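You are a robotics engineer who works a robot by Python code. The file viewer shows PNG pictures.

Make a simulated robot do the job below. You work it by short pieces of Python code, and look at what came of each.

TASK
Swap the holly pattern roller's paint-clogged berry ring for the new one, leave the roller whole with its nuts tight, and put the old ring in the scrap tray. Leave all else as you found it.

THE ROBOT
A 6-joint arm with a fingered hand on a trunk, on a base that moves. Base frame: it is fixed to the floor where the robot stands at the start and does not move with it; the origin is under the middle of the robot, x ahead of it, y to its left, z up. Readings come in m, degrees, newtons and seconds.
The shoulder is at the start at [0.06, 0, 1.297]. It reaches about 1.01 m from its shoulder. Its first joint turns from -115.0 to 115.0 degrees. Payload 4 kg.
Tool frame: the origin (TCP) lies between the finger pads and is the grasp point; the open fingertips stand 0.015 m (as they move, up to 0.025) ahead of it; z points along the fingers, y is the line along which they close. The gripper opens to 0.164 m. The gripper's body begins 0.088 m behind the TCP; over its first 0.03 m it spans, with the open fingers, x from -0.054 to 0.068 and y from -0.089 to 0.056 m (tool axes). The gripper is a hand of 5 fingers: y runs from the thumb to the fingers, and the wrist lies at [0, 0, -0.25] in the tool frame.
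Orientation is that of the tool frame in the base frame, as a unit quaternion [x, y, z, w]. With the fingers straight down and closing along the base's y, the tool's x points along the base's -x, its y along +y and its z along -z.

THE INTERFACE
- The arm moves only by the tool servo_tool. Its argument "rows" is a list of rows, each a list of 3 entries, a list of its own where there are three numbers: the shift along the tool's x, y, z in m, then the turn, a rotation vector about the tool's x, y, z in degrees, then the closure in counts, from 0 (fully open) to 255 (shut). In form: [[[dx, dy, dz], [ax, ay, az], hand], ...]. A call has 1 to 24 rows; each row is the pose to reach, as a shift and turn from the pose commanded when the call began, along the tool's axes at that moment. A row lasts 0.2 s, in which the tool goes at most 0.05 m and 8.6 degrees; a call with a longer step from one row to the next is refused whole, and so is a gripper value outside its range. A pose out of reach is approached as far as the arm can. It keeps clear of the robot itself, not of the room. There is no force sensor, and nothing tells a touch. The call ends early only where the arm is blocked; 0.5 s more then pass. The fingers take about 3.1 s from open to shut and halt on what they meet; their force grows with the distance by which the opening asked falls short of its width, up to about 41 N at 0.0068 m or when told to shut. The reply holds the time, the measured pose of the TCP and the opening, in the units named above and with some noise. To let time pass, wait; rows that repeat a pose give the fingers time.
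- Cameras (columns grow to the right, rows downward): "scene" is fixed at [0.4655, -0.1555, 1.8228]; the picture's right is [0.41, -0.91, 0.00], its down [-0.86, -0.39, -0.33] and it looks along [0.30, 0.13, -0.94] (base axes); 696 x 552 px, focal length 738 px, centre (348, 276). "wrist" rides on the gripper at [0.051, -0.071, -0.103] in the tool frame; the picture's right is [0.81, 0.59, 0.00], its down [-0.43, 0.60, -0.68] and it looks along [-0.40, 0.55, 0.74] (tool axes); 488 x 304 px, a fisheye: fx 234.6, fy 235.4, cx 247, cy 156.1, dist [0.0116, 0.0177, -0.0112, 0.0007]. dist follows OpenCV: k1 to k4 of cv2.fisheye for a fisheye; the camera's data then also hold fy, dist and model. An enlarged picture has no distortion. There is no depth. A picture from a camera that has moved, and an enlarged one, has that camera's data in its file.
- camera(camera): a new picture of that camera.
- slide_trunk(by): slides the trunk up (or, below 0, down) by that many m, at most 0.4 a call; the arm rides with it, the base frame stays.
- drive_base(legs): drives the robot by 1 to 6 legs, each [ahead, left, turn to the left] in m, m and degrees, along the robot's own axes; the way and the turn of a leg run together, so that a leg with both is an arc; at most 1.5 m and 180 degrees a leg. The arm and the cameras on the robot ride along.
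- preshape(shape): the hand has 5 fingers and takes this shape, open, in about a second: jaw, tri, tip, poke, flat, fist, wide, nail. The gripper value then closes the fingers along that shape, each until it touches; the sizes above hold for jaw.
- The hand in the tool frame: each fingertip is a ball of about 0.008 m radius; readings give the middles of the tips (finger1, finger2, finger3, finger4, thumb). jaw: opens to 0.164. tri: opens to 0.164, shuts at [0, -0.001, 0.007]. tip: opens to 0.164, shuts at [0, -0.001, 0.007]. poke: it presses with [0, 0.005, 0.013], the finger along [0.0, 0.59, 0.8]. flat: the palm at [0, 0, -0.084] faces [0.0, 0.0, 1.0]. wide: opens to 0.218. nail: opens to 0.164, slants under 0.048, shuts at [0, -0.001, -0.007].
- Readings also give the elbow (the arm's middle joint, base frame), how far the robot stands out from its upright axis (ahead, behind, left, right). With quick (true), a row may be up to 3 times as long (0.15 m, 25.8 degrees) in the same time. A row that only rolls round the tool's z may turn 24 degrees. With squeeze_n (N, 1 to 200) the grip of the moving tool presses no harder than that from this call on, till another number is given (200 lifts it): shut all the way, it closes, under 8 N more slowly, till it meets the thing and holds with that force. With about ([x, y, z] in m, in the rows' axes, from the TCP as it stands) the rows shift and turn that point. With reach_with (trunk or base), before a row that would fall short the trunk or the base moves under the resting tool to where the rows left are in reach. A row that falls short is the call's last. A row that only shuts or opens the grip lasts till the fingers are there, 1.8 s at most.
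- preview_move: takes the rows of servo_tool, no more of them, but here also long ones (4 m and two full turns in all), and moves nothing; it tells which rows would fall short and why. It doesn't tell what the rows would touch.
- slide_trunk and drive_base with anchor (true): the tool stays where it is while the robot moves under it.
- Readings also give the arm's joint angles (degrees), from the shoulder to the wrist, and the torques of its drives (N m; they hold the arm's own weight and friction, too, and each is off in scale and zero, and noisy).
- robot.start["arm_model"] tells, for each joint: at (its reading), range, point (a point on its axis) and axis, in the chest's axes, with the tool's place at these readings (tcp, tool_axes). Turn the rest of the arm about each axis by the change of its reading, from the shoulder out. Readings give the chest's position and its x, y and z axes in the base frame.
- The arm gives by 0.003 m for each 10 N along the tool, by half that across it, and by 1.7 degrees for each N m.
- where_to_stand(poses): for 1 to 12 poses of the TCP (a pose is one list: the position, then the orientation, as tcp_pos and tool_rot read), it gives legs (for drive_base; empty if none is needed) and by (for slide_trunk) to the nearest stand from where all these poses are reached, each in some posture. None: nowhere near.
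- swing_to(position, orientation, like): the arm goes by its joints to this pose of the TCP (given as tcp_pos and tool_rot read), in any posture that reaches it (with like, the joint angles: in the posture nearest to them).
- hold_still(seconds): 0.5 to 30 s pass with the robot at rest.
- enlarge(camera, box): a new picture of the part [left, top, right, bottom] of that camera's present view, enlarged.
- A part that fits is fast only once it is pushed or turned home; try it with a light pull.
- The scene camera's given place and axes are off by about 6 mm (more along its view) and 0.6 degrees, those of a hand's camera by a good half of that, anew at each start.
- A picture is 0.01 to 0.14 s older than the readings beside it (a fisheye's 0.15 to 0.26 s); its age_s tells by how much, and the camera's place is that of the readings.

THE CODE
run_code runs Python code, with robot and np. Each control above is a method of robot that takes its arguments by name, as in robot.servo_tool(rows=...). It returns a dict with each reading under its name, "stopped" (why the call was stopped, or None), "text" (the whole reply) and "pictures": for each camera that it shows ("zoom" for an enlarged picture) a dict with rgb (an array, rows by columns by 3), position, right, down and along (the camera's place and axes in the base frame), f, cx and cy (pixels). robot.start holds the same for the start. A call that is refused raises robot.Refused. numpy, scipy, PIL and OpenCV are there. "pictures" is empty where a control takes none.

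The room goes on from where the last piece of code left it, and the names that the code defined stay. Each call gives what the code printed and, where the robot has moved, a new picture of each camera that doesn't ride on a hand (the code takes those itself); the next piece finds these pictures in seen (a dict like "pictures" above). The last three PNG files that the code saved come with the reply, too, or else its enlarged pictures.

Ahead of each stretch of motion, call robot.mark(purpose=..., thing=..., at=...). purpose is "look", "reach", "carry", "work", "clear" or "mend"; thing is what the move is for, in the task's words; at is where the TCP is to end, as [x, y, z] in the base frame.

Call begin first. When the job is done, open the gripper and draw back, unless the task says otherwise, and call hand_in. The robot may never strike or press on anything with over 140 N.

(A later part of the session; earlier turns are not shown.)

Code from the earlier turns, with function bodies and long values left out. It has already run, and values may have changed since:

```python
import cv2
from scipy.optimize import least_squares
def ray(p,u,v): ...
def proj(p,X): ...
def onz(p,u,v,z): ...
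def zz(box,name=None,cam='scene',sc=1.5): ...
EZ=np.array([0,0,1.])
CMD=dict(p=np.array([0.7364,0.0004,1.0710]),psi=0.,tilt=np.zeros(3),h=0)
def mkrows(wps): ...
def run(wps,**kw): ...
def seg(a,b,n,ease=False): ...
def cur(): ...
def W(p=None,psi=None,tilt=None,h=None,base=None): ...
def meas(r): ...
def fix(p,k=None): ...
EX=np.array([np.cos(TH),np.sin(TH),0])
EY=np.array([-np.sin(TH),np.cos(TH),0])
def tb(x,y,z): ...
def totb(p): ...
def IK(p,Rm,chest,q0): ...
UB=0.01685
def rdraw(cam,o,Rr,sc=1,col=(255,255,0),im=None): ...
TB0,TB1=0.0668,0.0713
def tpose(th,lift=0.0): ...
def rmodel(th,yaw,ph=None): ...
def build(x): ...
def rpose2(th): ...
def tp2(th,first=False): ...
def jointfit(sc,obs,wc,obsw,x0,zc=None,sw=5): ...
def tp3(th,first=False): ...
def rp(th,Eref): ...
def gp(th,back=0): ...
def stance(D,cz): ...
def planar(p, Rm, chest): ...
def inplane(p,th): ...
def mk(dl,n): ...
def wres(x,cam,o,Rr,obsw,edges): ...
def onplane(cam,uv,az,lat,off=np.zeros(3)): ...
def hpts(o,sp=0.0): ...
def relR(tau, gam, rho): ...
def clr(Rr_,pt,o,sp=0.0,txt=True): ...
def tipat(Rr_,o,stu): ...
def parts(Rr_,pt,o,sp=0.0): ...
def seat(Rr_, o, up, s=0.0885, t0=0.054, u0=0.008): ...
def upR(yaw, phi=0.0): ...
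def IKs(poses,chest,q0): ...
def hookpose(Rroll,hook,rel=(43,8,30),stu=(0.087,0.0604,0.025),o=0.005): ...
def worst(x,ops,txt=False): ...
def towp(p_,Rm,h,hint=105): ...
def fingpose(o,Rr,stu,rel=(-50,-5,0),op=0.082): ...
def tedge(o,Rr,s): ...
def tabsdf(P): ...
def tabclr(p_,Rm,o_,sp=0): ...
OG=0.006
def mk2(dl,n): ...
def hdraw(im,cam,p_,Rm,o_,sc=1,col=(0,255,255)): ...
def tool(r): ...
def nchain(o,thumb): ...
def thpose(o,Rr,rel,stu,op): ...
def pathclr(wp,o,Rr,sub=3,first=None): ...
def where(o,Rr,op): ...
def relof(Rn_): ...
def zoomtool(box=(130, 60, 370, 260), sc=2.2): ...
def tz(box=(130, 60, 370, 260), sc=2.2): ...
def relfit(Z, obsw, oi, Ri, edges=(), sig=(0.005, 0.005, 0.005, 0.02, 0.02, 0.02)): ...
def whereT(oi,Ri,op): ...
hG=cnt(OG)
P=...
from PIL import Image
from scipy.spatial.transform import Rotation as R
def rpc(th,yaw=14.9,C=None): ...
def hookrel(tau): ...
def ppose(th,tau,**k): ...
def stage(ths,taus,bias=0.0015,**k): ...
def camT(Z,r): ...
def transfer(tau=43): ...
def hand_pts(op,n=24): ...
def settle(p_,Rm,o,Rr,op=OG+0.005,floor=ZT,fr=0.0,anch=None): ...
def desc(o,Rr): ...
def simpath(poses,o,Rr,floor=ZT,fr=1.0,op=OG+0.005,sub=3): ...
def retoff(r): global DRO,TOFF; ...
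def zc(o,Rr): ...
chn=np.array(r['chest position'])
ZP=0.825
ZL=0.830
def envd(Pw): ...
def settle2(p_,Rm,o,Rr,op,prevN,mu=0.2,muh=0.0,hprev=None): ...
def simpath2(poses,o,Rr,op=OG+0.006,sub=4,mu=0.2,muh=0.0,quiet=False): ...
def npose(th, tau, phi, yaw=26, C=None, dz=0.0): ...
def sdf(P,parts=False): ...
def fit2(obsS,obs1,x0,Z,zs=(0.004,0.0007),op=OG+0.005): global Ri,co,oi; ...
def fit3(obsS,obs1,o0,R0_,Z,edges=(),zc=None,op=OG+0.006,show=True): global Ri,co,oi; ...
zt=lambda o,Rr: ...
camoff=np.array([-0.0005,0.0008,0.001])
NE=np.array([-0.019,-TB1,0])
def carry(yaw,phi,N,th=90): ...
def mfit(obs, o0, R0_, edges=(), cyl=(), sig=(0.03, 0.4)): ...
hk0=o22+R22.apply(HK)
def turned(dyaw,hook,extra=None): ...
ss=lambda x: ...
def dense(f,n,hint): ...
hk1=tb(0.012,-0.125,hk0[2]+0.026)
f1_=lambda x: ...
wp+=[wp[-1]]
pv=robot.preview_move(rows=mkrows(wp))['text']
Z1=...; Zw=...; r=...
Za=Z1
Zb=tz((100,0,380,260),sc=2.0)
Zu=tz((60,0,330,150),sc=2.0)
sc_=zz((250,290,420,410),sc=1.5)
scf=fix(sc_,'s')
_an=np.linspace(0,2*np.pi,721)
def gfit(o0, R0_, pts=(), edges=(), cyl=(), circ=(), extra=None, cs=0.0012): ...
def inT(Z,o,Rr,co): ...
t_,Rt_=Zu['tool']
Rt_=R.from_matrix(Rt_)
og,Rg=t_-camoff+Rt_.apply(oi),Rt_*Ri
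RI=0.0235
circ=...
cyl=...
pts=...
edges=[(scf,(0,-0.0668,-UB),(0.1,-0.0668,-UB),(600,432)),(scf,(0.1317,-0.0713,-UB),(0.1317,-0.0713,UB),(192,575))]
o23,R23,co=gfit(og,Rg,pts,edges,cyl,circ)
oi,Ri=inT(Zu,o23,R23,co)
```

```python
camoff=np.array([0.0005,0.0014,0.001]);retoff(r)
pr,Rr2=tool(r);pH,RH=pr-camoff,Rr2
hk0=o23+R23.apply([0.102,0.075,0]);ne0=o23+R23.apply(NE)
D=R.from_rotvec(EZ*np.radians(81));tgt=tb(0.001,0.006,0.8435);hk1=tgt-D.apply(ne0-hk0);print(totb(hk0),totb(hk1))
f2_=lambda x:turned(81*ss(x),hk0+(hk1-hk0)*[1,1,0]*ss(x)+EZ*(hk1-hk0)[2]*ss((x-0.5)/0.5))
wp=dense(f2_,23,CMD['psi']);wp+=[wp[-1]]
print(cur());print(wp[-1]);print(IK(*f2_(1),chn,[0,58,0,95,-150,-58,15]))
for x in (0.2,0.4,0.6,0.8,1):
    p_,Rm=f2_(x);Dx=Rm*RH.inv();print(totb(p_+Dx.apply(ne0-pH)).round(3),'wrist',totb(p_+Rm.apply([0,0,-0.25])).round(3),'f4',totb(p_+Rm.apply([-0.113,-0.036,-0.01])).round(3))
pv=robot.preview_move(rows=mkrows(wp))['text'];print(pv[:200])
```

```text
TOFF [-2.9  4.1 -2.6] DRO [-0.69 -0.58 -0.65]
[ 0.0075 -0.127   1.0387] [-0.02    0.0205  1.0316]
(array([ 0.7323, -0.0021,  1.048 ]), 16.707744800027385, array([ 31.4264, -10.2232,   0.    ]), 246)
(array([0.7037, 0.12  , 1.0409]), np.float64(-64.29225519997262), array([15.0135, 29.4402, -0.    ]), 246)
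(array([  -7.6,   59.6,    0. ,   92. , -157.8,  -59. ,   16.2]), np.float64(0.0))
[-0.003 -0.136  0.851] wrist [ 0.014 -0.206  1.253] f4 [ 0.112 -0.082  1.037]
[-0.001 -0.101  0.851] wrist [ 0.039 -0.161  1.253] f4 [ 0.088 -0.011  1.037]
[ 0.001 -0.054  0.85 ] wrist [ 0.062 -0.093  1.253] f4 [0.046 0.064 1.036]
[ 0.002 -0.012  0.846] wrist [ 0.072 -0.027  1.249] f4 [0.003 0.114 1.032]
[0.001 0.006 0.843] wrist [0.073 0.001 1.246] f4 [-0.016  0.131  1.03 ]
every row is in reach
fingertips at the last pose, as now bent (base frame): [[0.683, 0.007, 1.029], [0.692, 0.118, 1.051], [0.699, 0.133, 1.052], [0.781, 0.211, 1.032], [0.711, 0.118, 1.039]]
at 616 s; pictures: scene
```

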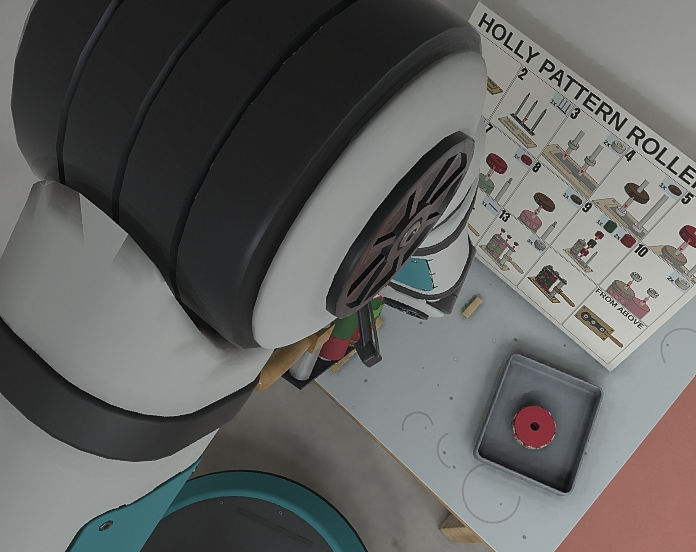

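```python
robot.mark(purpose='mend',thing='holly pattern roller',at=[float(x) for x in wp[-1][0]])
r=run(wp);meas(r);print(r['fingertips'],r['joint angles'])
Zu=tz((60,0,330,150),sc=2.0);Image.fromarray(Zu['rgb']).save('/tmp/g.png')
Zw=tz((0,0,488,304),sc=2.0);Image.fromarray(rdraw(Zw,oi,Ri)).save('/tmp/w.png')
```

```text
t 621.0 cmd [0.7037 0.12   1.0409] -64.3 dp mm [-4.   5.5 -2.2] drot [-0.12  0.26 -0.06] open 0.0057 j7 16.9 tq [-0.14, -28.27, -0.04, -6.31, 0.26, -1.53, 0.17]
[[0.1123, -0.037, -0.0114], [0.0088, 0.0087, -0.0069], [-0.0074, 0.0099, -0.0077], [-0.1128, -0.0359, -0.0115], [-0.0008, -0.0115, -0.0055]] [-7.7, 58.6, 0.0, 93.2, -158.4, -58.2, 16.9]
at 621 s; pictures: scene, g.png, w.png
```

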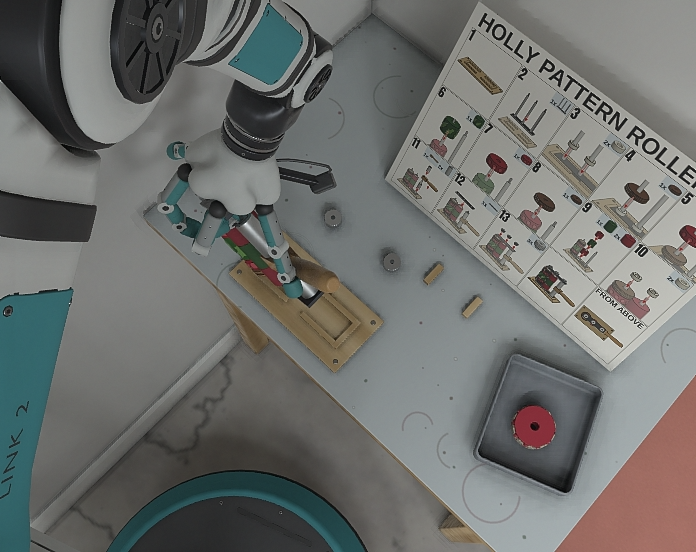

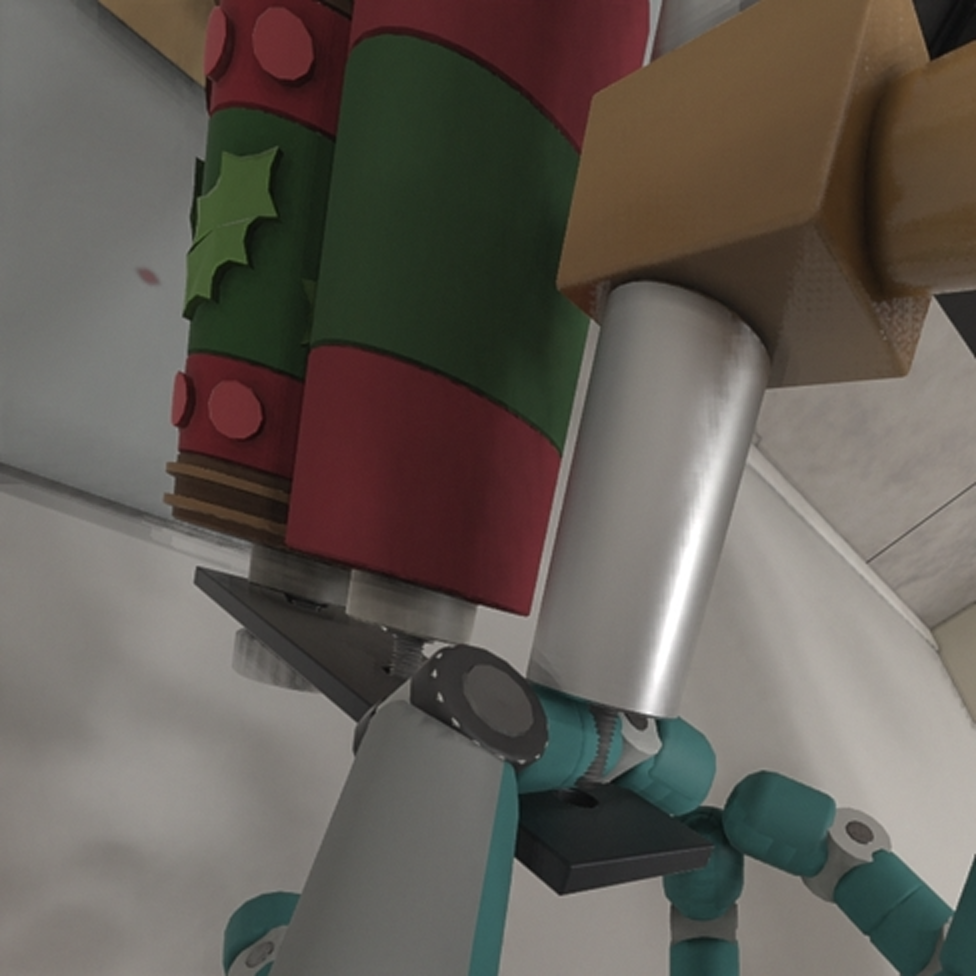

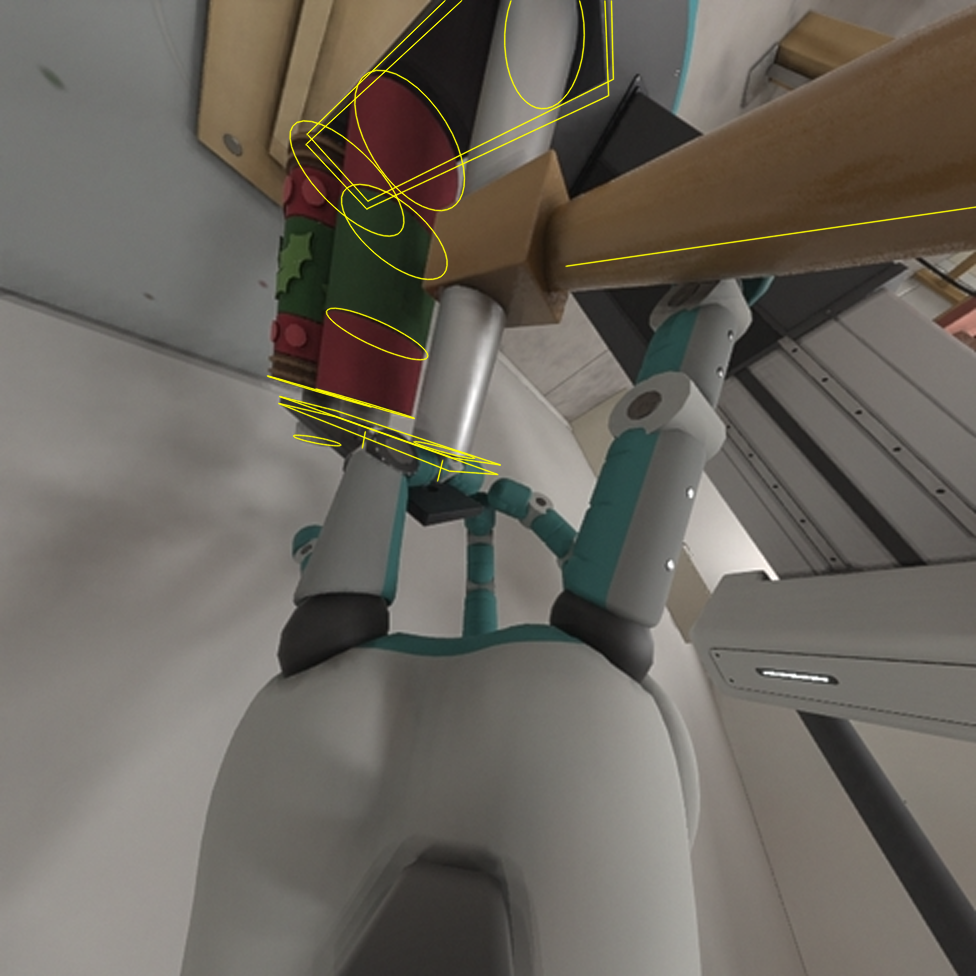

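```python
def sdraw(cam,im,off=np.zeros(3),col=(0,255,255)):
    for z in (ZL,):
        for l in ([(0.0175,-0.04),(0.0175,0.018),(-0.0175,0.018),(-0.0175,-0.04)],[(0.0175,-0.075),(0.0175,-0.1334),(-0.0175,-0.1334),(-0.0175,-0.075)]):
            uv=(proj(cam,np.array([tb(x,y,z) for x,y in l])+off)-0.5)*8;cv2.polylines(im,[uv.astype(np.int32)],False,col,1,cv2.LINE_AA,3)
    uv=(proj(cam,np.array([tb(x,y,ZP) for x,y in ((0.05,-0.164),(0.05,0.046),(-0.05,0.046),(-0.05,-0.164))])+off)-0.5)*8;cv2.polylines(im,[uv.astype(np.int32)],True,col,1,cv2.LINE_AA,3)
    return im
sc_=zz((205,195,375,365),sc=1.9);scf=fix(sc_,'s');Image.fromarray(scf['rgb']).save('/tmp/s.png')
Zf=tz((95,0,235,70),sc=2.2);Image.fromarray(Zf['rgb']).save('/tmp/g.png')
t_,Rt_=Zf['tool'];Rt_=R.from_matrix(Rt_);og,Rg=t_-camoff+Rt_.apply(oi),Rt_*Ri
wc=camT(Zf,None);im=rdraw(wc,og+camoff,Rg);Image.fromarray(sdraw(wc,im,camoff)).save('/tmp/w.png')
```

```text
at 621 s; pictures: s.png, g.png, w.png
```

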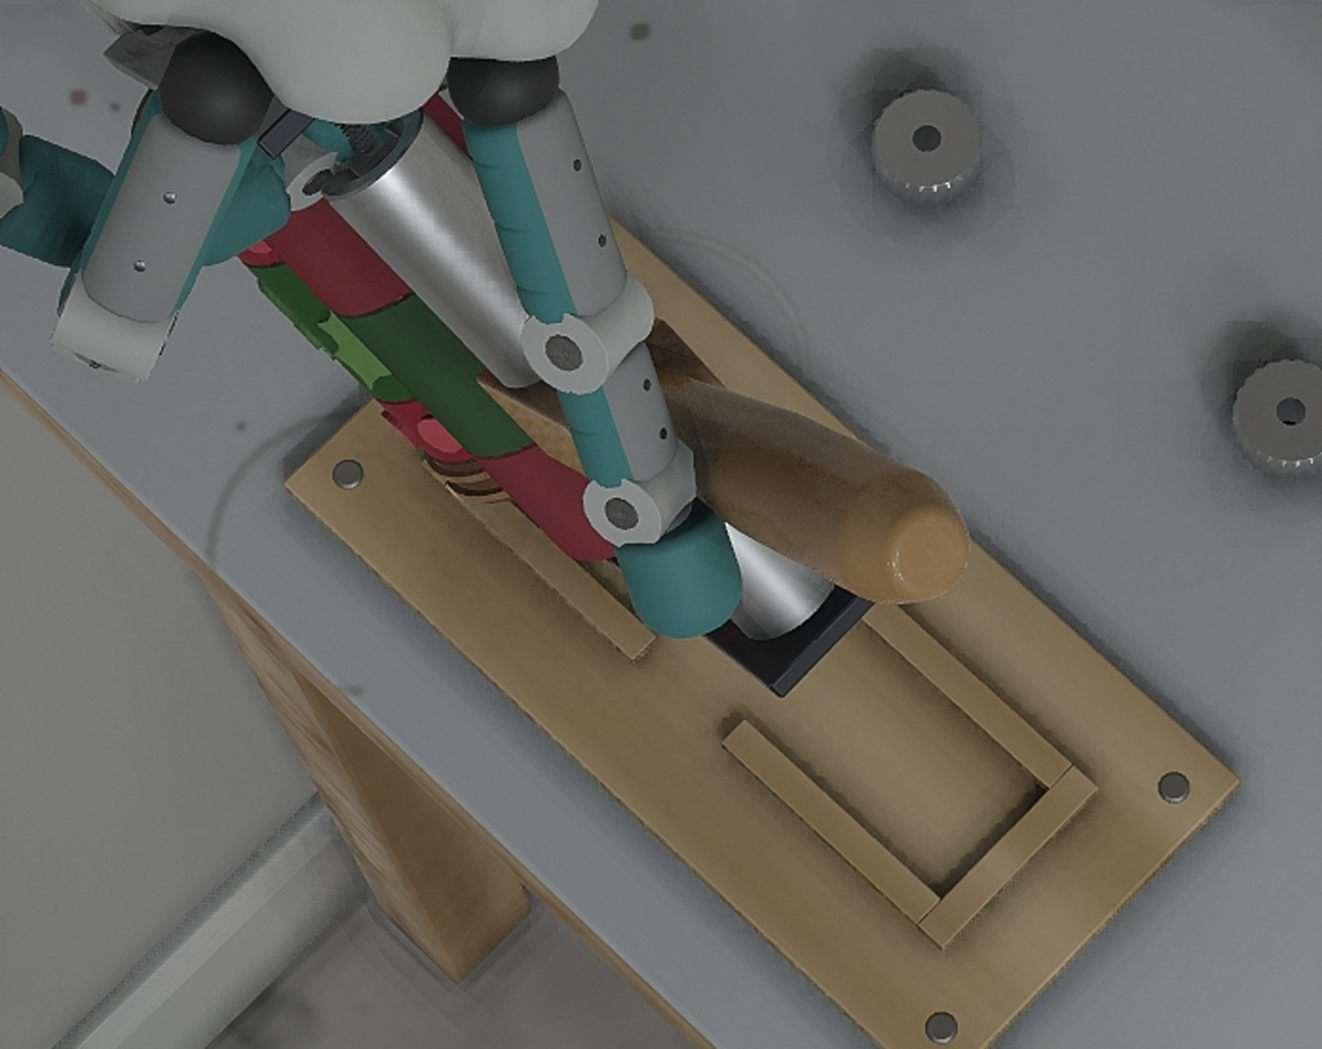

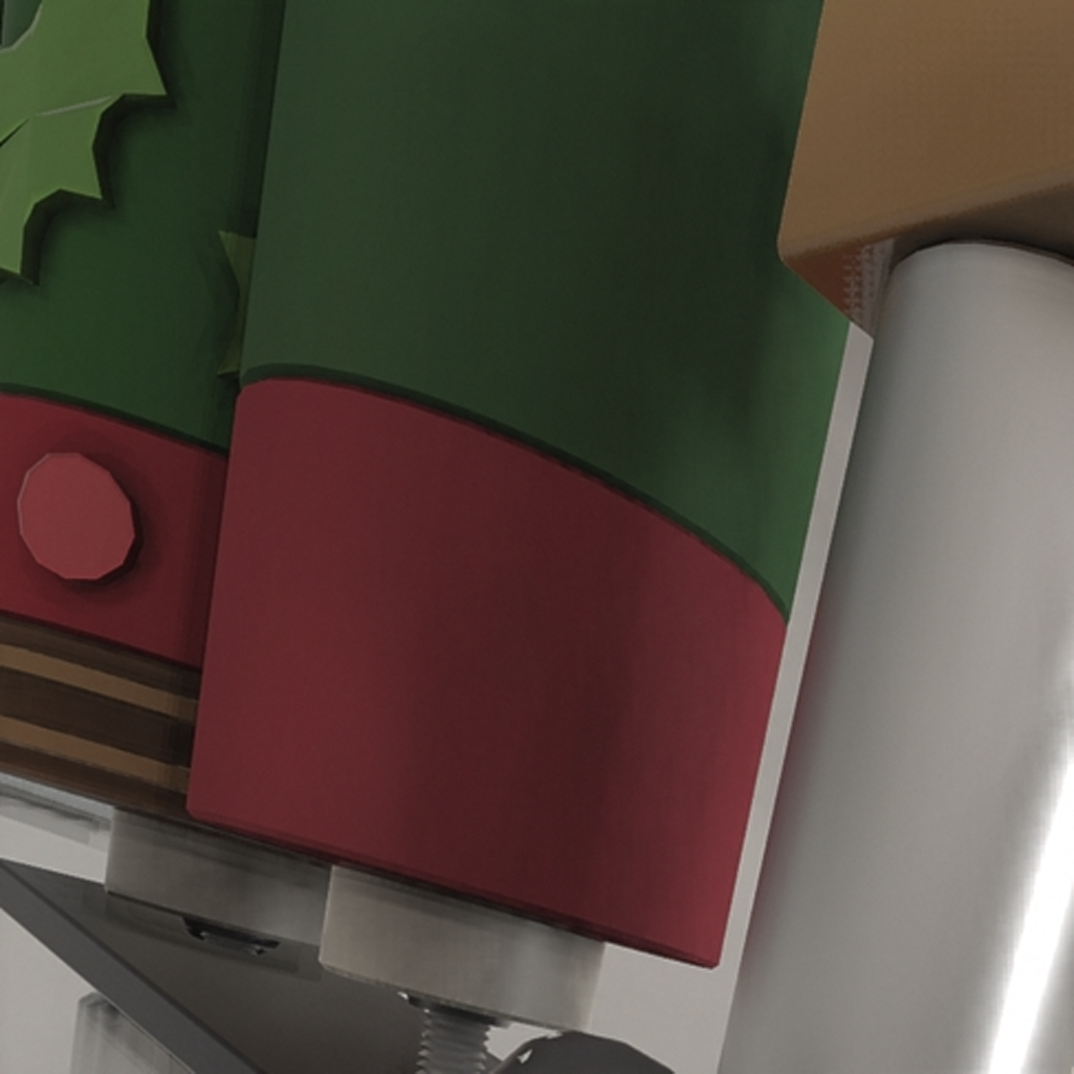

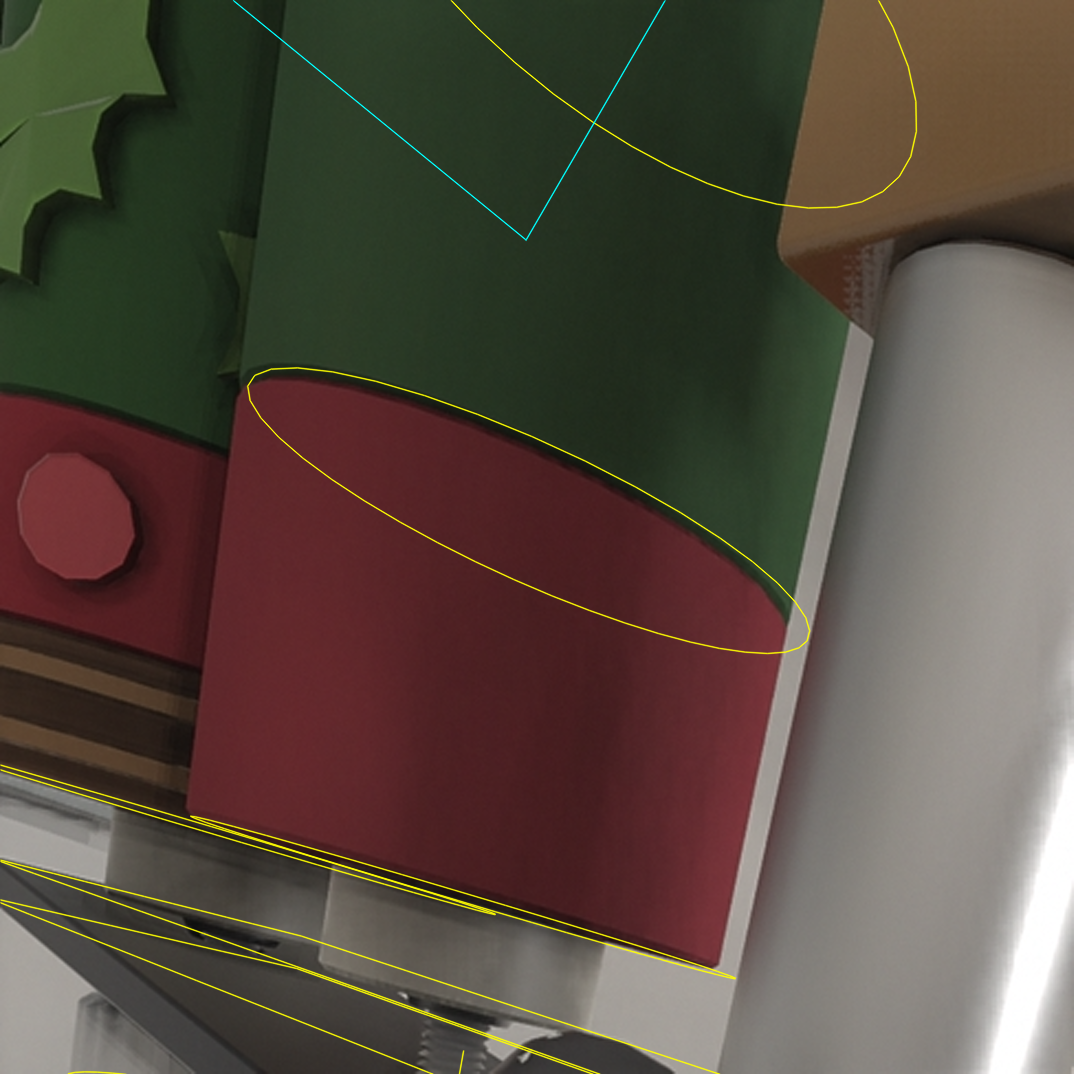

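```python
Zf=tz((60,0,300,24),sc=2.2);Image.fromarray(Zf['rgb']).save('/tmp/g.png')
wc=camT(Zf,None);im=rdraw(wc,og+camoff,Rg);Image.fromarray(sdraw(wc,im,camoff)).save('/tmp/w.png')
Image.fromarray(sdraw(scf,rdraw(scf,og,Rg))).save('/tmp/s.png');print(Zf['rgb'].shape,Zf['f'])
```

```text
(1074, 1074, 3) 709.7200000000001
at 621 s; pictures: g.png, w.png, s.png
```

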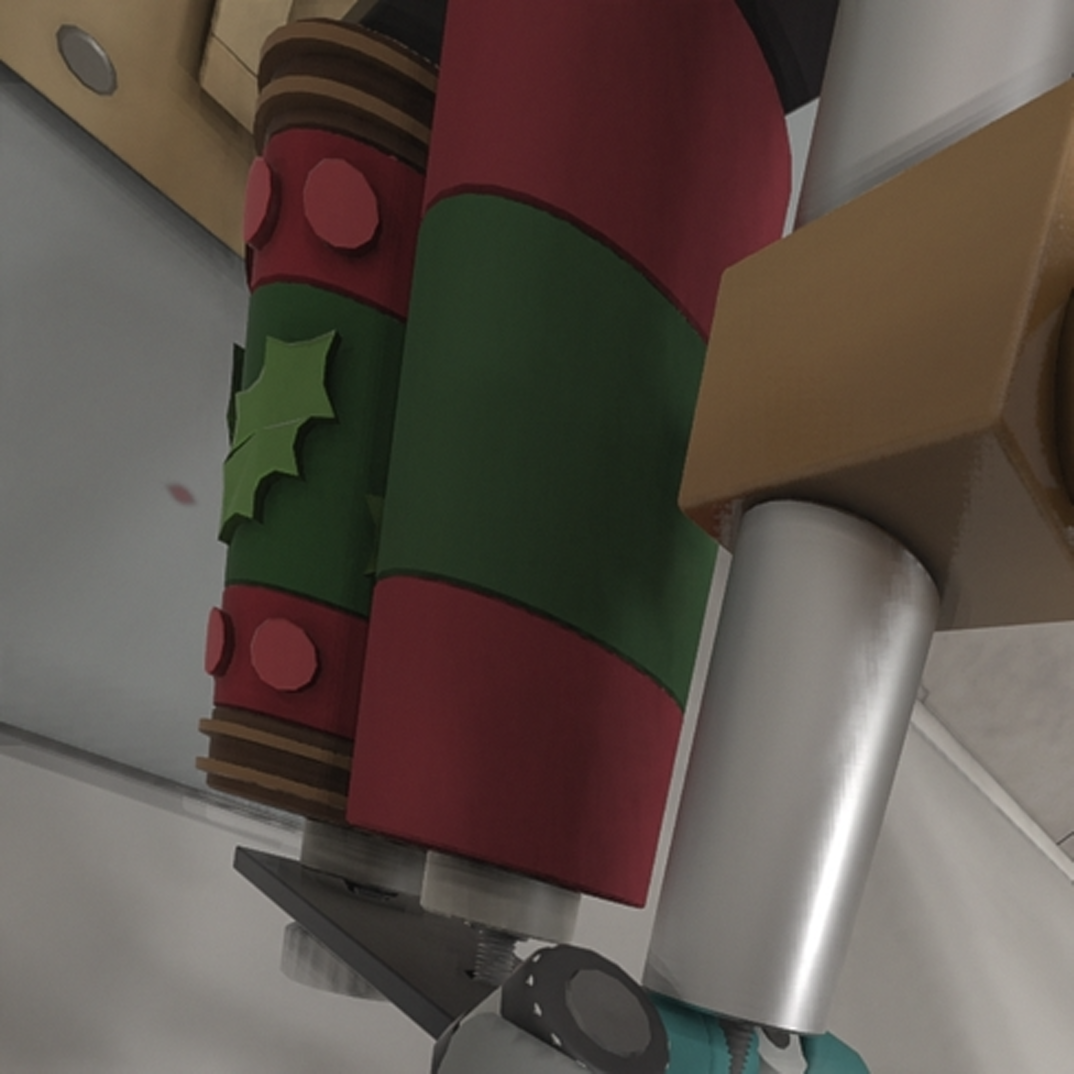

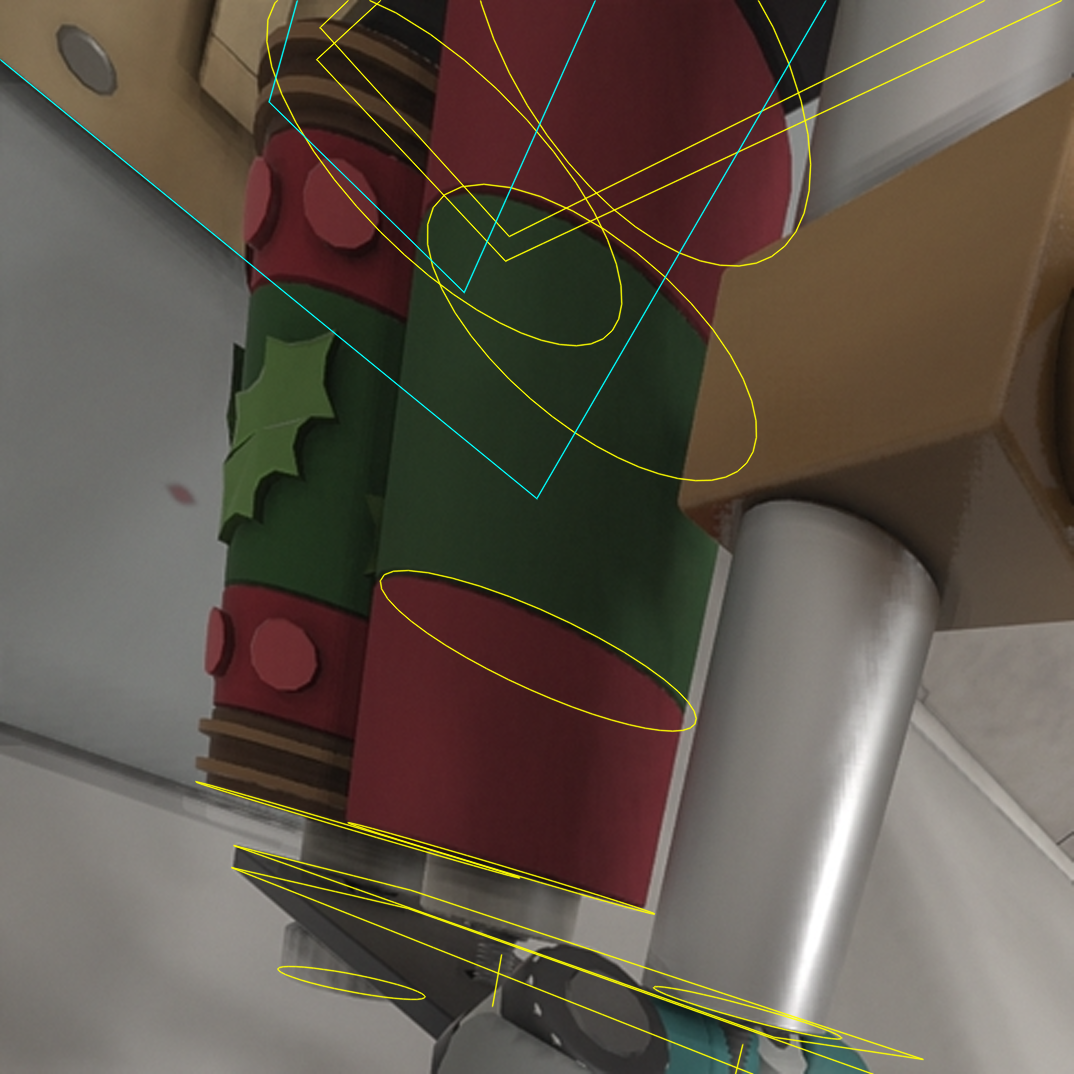

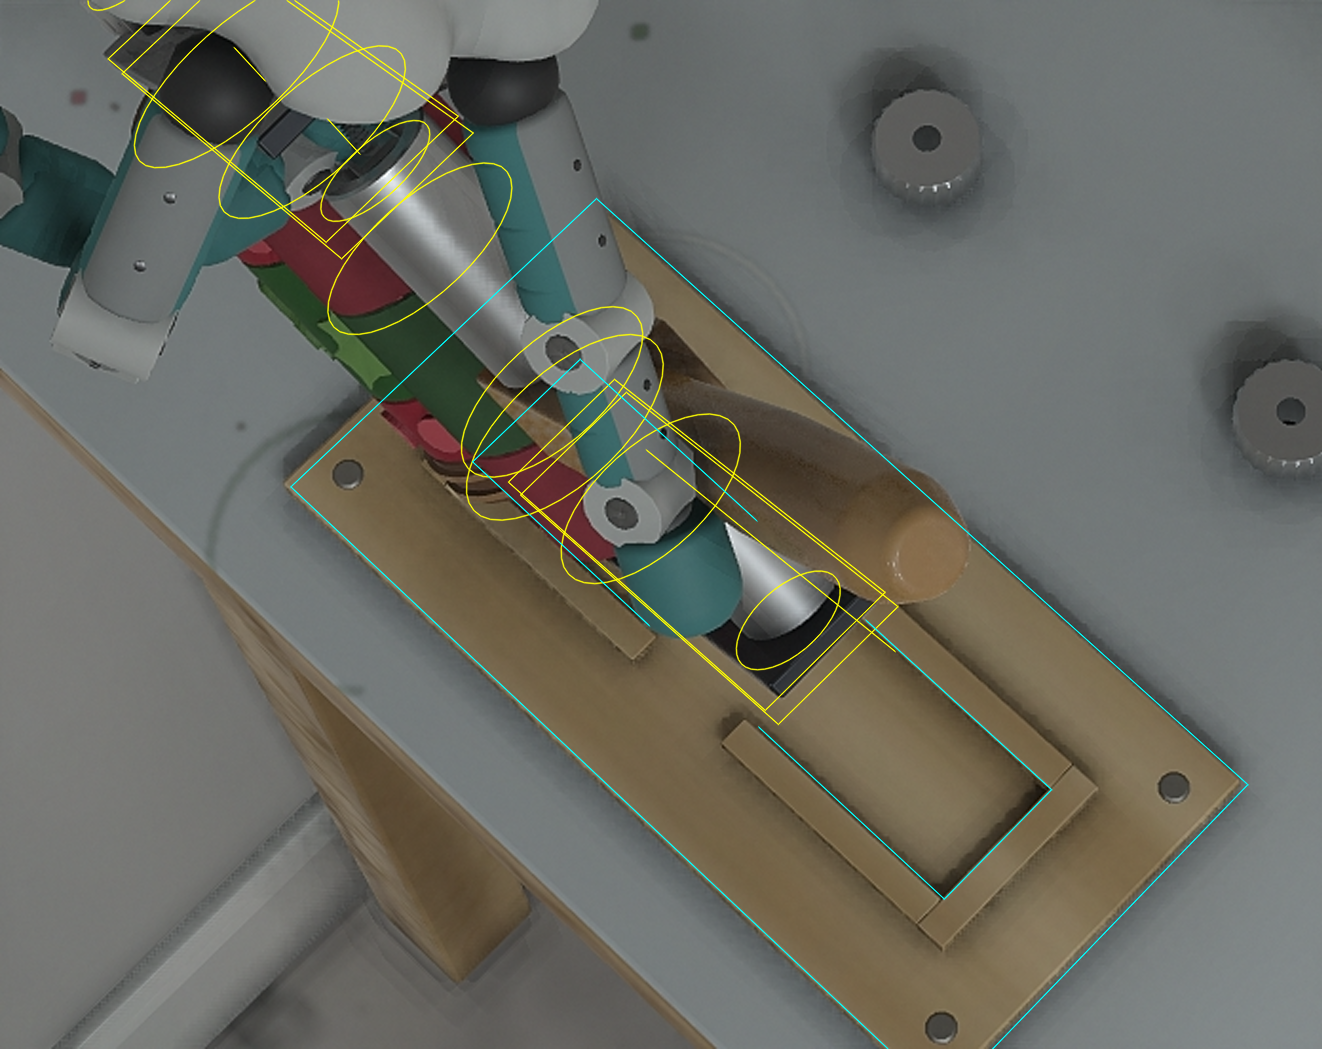

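```python
for nm,uv,z in (('screw',(347,473),0.826),('screw',(1174,787),0.826),('screw',(941,1027),0.826),('outer',(1097,789),ZL),('outer',(944,947),ZL),('inner',(1049,787),ZL),('inner',(940,899),ZL),('end-',(723,740),ZL),('end-i',(744,719),ZL),('end+',(633,658),ZL),('end+i',(655,636),ZL),('plate',(1239,783),ZP),('plate',(286,485),ZP),('nut1',(927,138),0.8345),('nut2',(1291,411),0.8345)):
    print(nm,totb(onz(scf,uv[0],uv[1],z)).round(4))
print(sorted(k for k in P.keys()) if isinstance(P,dict) else type(P))
Zq=tz((0,0,488,304),sc=3.0);Image.fromarray(cv2.resize(Zq['rgb'][0:450,250:1000],None,fx=1.7,fy=1.7,interpolation=cv2.INTER_CUBIC)).save('/tmp/g.png')
```

```text
screw [-0.0388  0.0387  0.826 ]
screw [ 0.0378 -0.1523  0.826 ]
screw [-0.0385 -0.1523  0.826 ]
outer [ 0.0246 -0.1407  0.83  ]
outer [-0.0255 -0.1409  0.83  ]
inner [ 0.0175 -0.1325  0.83  ]
inner [-0.0182 -0.1326  0.83  ]
end- [-0.0253 -0.0712  0.83  ]
end-i [-0.0184 -0.0712  0.83  ]
end+ [-0.0255 -0.0426  0.83  ]
end+i [-0.0184 -0.0425  0.83  ]
plate [ 0.0489 -0.1622  0.825 ]
plate [-0.0505  0.0472  0.825 ]
nut1 [ 0.1124 -0.0032  0.8345]
nut2 [ 0.1206 -0.1121  0.8345]
[('f1', 'blk'), ('f1', 'bot'), ('f1', 'han'), ('f1', 'ink'), ('f1', 'nut0'), ('f1', 'pat'), ('f1', 'st1'), ('f1', 'st2'), ('f1', 'top'), ('f1', 'tube'), ('f1', 'w0'), ('f1', 'w1'), ('f2', 'blk'), ('f2', 'bot'), ('f2', 'han'), ('f2', 'ink'), ('f2', 'nut0'), ('f2', 'pat'), ('f2', 'st1'), ('f2', 'st2'), ('f2', 'top'), ('f2', 'tube'), ('f2', 'w0'), ('f2', 'w1'), ('f3', 'blk'), ('f3', 'bot'), ('f3', 'han'), ('f3', 'ink'), ('f3', 'nut0'), ('f3', 'pat'), ('f3', 'st1'), ('f3', 'st2'), ('f3', 'top'), ('f3', 'tube'), ('f3', 'w0'), ('f3', 'w1'), ('f4', 'blk'), ('f4', 'bot'), ('f4', 'han'), ('f4', 'ink'), ('f4', 'nut0'), ('f4', 'pat'), ('f4', 'st1'),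 ('f4', 'st2'), ('f4', 'top'), ('f4', 'tube'), ('f4', 'w0'), ('f4', 'w1'), ('th', 'blk'), ('th', 'bot'), ('th', 'han'), ('th', 'ink'), ('th', 'nut0'), ('th', 'pat'), ('th', 'st1'), ('th', 'st2'), ('th', 'top'), ('th', 'tube'), ('th', 'w0'), ('th', 'w1')]
at 621 s; pictures: g.png
```

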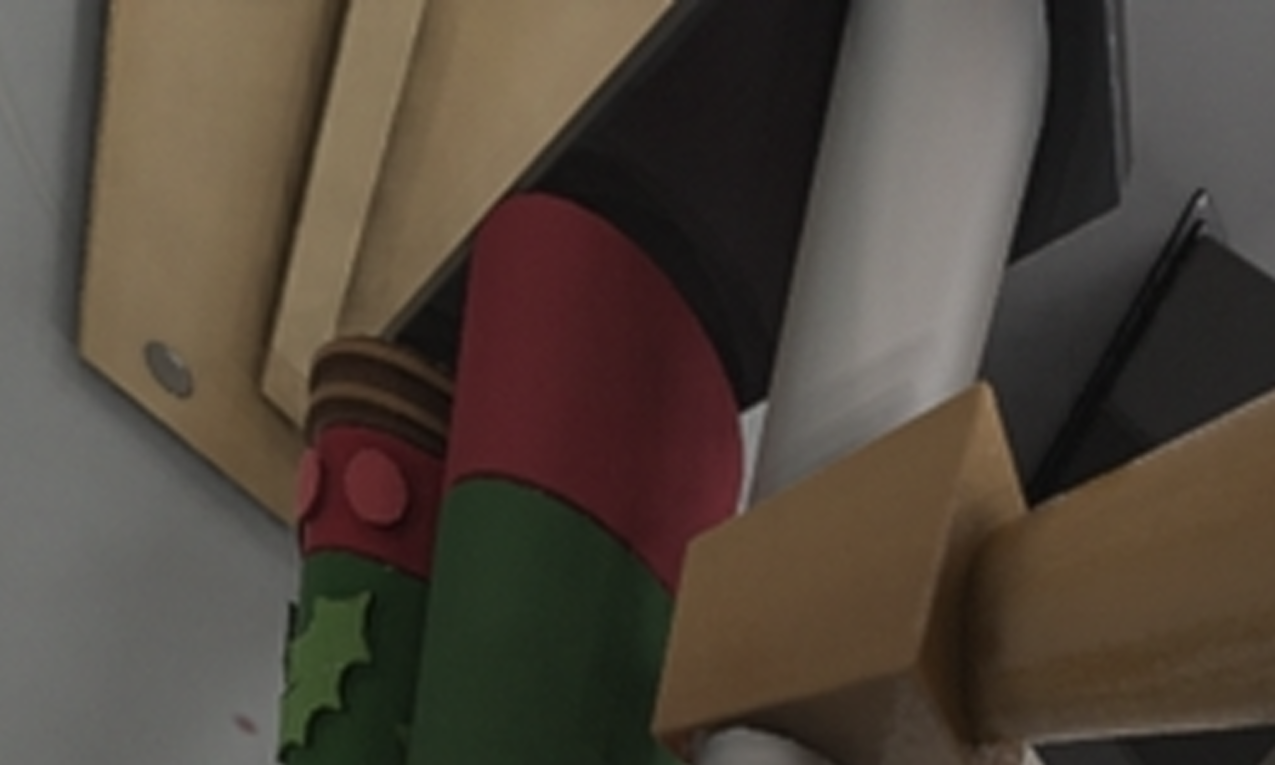

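```python
def gfit(o0,R0_,pts=(),edges=(),cyl=(),circ=(),wpts=(),wedges=(),extra=None,cs=0.002,rs=0.25,quiet=False):
    def pose(x): return o0+x[:3],R.from_rotvec(x[3:6])*R0_
    base={}
    def res(x,cams=False):
        cache={}
        def C(Z):
            if 'tool' not in Z: return Z
            if id(Z) not in cache:
                if id(Z) not in base: base[id(Z)]=camT(Z,None)
                q=dict(base[id(Z)]);dR=R.from_rotvec(x[9:12]);t=Z['tool'][0]
                q.update(position=t-x[6:9]+dR.apply(q['position']-t),right=dR.apply(q['right']),down=dR.apply(q['down']),along=dR.apply(q['along']));cache[id(Z)]=q
            return cache[id(Z)]
        if cams: return C
        o,Rr=pose(x);e=list(x[:3]/0.03)+list(x[3:6]/0.4)+list((x[6:9]-camoff)/cs)+list(x[9:12]/np.radians(rs))
        sg=lambda Z:0.003 if 'tool' in Z else 0.0005
        def edge(Z,A_,B_,px):
            c_,d_=ray(C(Z),*px);n_=np.cross(A_-c_,B_-c_);n_/=np.linalg.norm(n_);return n_@d_/np.linalg.norm(d_)/sg(Z)
        for Z,P_,px in pts: e+=list((proj(C(Z),Rr.apply(P_)+o)[0]-px)/Z['f']/sg(Z)*(Z['f']/np.hypot(Z['f'],np.hypot(px[0]-Z['cx'],px[1]-Z['cy'])))**1.5)
        for Z,A,B,px in edges: e.append(edge(Z,*(Rr.apply([A,B])+o),px))
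        for Z,s0,rad,px in cyl:
            c_,d_=ray(C(Z),*px);A_=Rr.apply([s0,0,0])+o;n_=np.cross(d_,Rr.apply([0,1,0]));n_/=np.linalg.norm(n_);e.append((abs(n_@(A_-c_))-rad)/0.0005)
        for Z,s0,rad,t0,px in circ:
            Q=Rr.apply(np.c_[s0+rad*np.cos(_an),t0+0*_an,rad*np.sin(_an)])+o;c_=Rr.apply([s0,t0,0])+o
            vis=((Q-c_)*(C(Z)['position']-Q)).sum(1)>0;uv=proj(C(Z),Q);d=np.linalg.norm(uv-px,axis=1)+1e4*(~vis);k=min(max(d.argmin(),1),719)
            tg=uv[k+1]-uv[k-1];tg/=np.linalg.norm(tg);e.append(((px-uv[k])@np.array([-tg[1],tg[0]]))/Z['f']/sg(Z)/1.5)
        for Z,X,px in wpts: e+=list((proj(C(Z),X)[0]-px)/Z['f']/sg(Z)*(Z['f']/np.hypot(Z['f'],np.hypot(px[0]-Z['cx'],px[1]-Z['cy'])))**1.5)
        for Z,A,B,px in wedges: e.append(edge(Z,A,B,px))
        if extra: e+=list(extra(o,Rr))
        return np.array(e)
    so=least_squares(res,np.r_[np.zeros(6),camoff,0,0,0],x_scale=0.001,loss='soft_l1');o,Rr=pose(so.x);x=so.x
    print('cost %.1f'%so.cost,'co',(x[6:9]*1000).round(1),np.degrees(x[9:]).round(2),np.round(so.fun[12:],1))
    print(desc(o,Rr),'far',[totb(o+Rr.apply([0.1317,-TB1,u_])).round(4) for u_ in (-UB,UB)],'near',[totb(o+Rr.apply([-0.019,-TB1,u_])).round(4) for u_ in (-UB,UB)])
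    return o,Rr,x[6:9],res(x,True),R.from_rotvec(x[9:12])
qq=lambda x,y:(250+x/1.7,y/1.7)
LB=lambda u_,t_:((0,t_,u_),(0.1,t_,u_))
LX=lambda x:(tb(x,0,ZL),tb(x,-0.04,ZL))
wpts=[(Zq,tb(0.0378,0.0387,0.826),qq(169,369)),(Zq,tb(0.0493,0.048,0.825),qq(80,352)),(Zq,tb(0.0246,0.0272,ZL),qq(262,383)),(Zf,tb(0.0378,0.0387,0.826),(87,60))]
wedges=[(Zq,*LX(0.0175),qq(427,0)),(Zq,*LX(0.0175),qq(340,325)),(Zq,*LX(0.0246),qq(345,0)),(Zq,*LX(0.0246),qq(275,345))]
edges=[(Zq,*LB(-UB,-TB1),qq(670,0)),(Zq,*LB(-UB,-TB1),qq(381,333)),(Zq,*LB(-UB,-TB0),qq(695,0)),(Zq,*LB(-UB,-TB0),qq(410,325)),(scf,*LB(UB,-TB0),(712,640)),(scf,(0.1317,-TB1,-UB),(0.1317,-TB1,UB),(870,606))]
pts=[(Zq,(0.1317,-TB0,UB),qq(1118,203)),(Zq,(0.1317,-TB1,UB),qq(1130,165)),(scf,(0.1317,-TB0,UB),(772,686)),(scf,(0.1317,-TB1,UB),(781,696)),(Zf,(0,0.0668,0),(368,877)),(Zf,(0.0524,0.0668,0),(497,926))]
RI=0.0232
circ=[(Zf,0.0524,RI,0.0222,p) for p in ((410,573),(540,607),(660,688))]+[(Zf,0.0524,RI,-0.0222,p) for p in ((470,188),(600,235),(690,322))]+[(scf,0.1127,0.013,-TB0,p) for p in ((770,639),(810,618))]+[(scf,0.1127,0.013,TB0,p) for p in ((340,197),(385,172))]+[(scf,0.0524,RI,0.0222,(360,315)),(scf,0.0524,RI,-0.0222,(495,457))]
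cyl=[(Zf,0.0524,RI,p) for p in ((424,210),(349,815),(716,560),(646,900))]+[(Zf,0.1127,0.013,p) for p in ((740,520),(647,980),(938,600),(827,1025))]
o24,R24,co,Cf,dRc=gfit(og,Rg,pts,edges,cyl,circ,wpts,wedges)
Image.fromarray(sdraw(Cf(Zq),rdraw(Cf(Zq),o24,R24))[0:800,200:1100]).save('/tmp/w.png')
Image.fromarray(sdraw(scf,rdraw(scf,o24,R24))).save('/tmp/s.png')
```

```text
cost 17.2 co [-0.5 -0.7 -1.4] [0.03 0.18 0.2 ] [-0.1  0.8 -0.  -0.3 -1.5 -1.   0.3  0.7  1.3  2.1  0.9  0.6 -0.   0.8 -1.   0.7 -0.1  0.3 -0.6 -0.7 -0.2 -0.3 -2.4 -3.1  0.1  0.   0.1 -1.8  1.2  0.6 -0.2  1.   1.   0.1 -0.  -0.2  0.   0.2  0.1
 -0.2  0.2 -0.8  0.6  1.7  0.3 -0.1  0.3  1.  -2.  -0.2]
yaw 173.8 phi 44.4 th 98.4 far [array([ 0.0034, -0.1037,  0.9517]), array([-0.0301, -0.1035,  0.9482])] near [array([0.0151, 0.0033, 0.8462]), array([-0.0184,  0.0035,  0.8427])]
at 621 s; pictures: w.png, s.png
```

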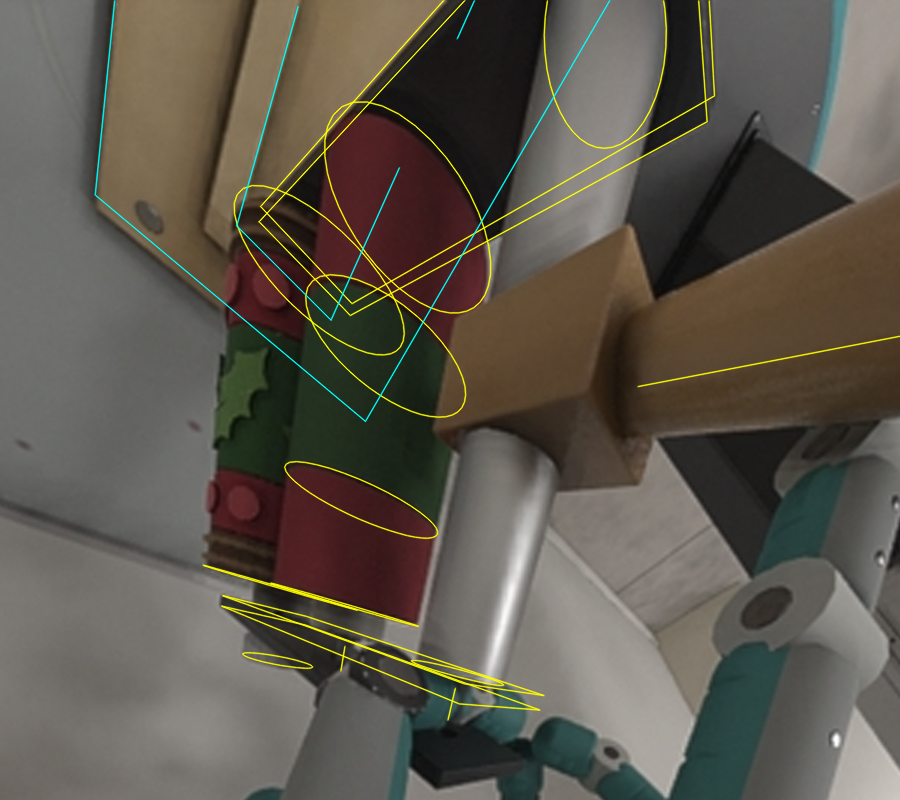

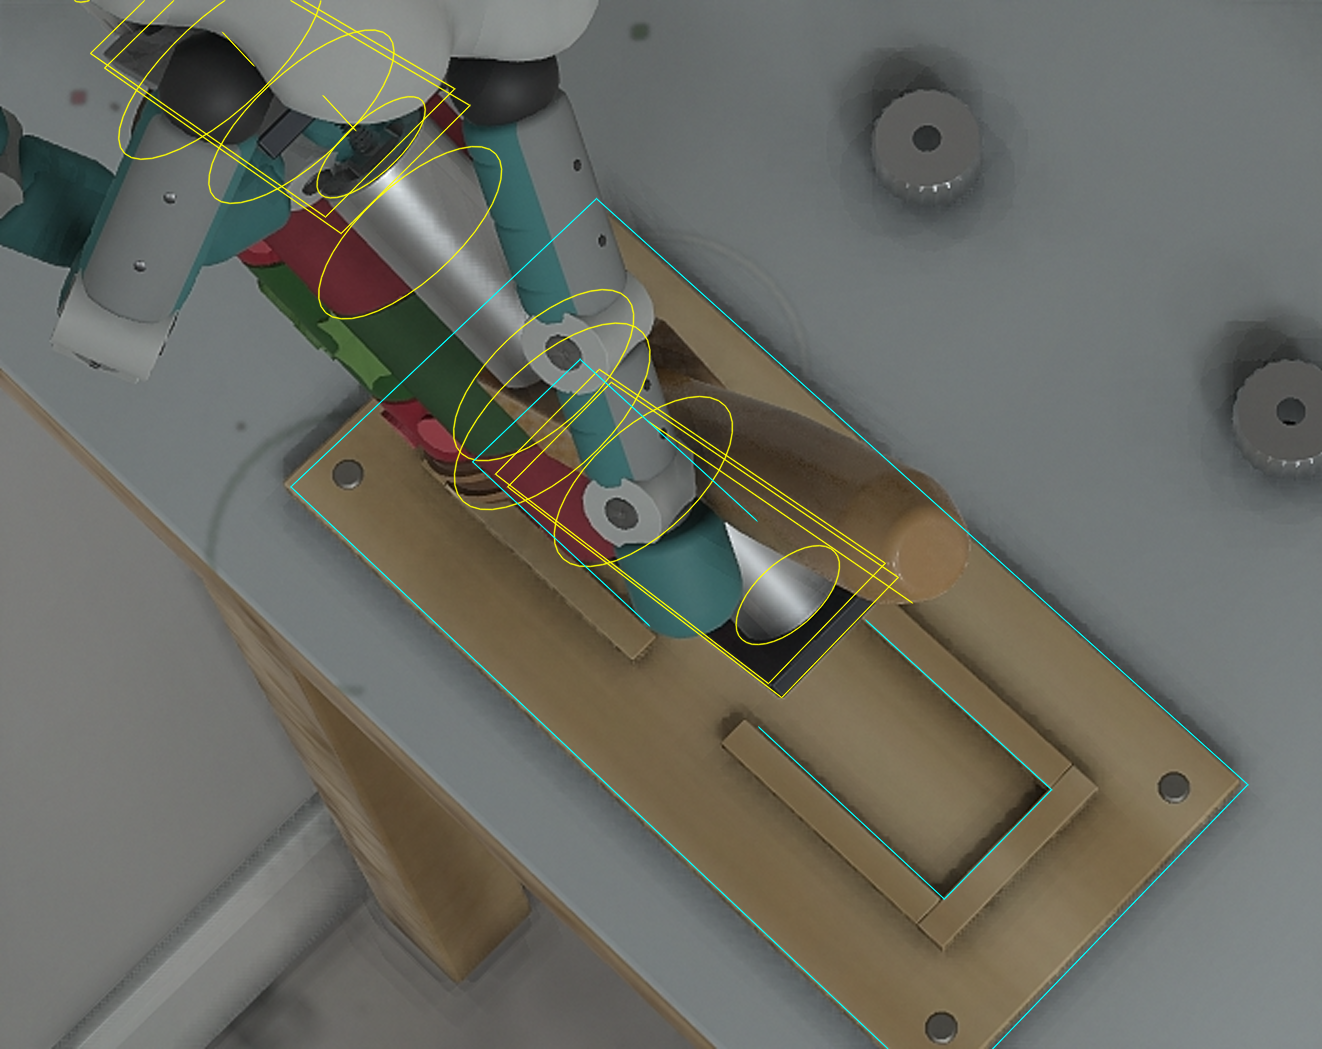

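```python
def shift(d,n,hold=1):
    a=cur();return seg(a,W(a[0]+d),n,ease=True)+[W(a[0]+d)]*hold
d1=EX*0.002+EY*0.0075-EZ*0.010
robot.mark(purpose='mend',thing='holly pattern roller',at=[float(x) for x in CMD['p']+d1])
ra=r;r=run(shift(d1,6,2));meas(r);print(r['joint angles'])
def looks():
    global Zq,Zf,scf
    Zq=tz((0,0,488,304),sc=3.0);Zf=tz((60,0,300,24),sc=2.2);scf=fix(zz((205,195,375,365),sc=1.9),'s')
looks()
t0_,Rt0_=Zq['tool']
og,Rg=o24+d1,R24
def Cpred(Z,co,dR):
    q=camT(Z,None);t=Z['tool'][0];q.update(position=t-co+dR.apply(q['position']-t),right=dR.apply(q['right']),down=dR.apply(q['down']),along=dR.apply(q['along']));return q
def crop(im,x0,y0,x1,y1,k): return cv2.resize(im[y0:y1,x0:x1],None,fx=k,fy=k,interpolation=cv2.INTER_CUBIC)
Image.fromarray(crop(Zq['rgb'],250,0,1000,450,1.7)).save('/tmp/g.png')
Image.fromarray(sdraw(scf,rdraw(scf,og,Rg))).save('/tmp/s.png')
Image.fromarray(Zf['rgb']).save('/tmp/w.png')
```

```text
t 622.8 cmd [0.7081 0.1264 1.0309] -64.3 dp mm [-4.8  4.4 -2. ] drot [-0.36  0.   -0.2 ] open 0.005 j7 17.3 tq [-0.22, -29.78, -0.17, -5.81, 0.16, -1.38, 0.11]
[-8.3, 60.5, 0.0, 91.3, -158.0, -58.2, 17.3]
at 623 s; pictures: scene, g.png, s.png, w.png
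```

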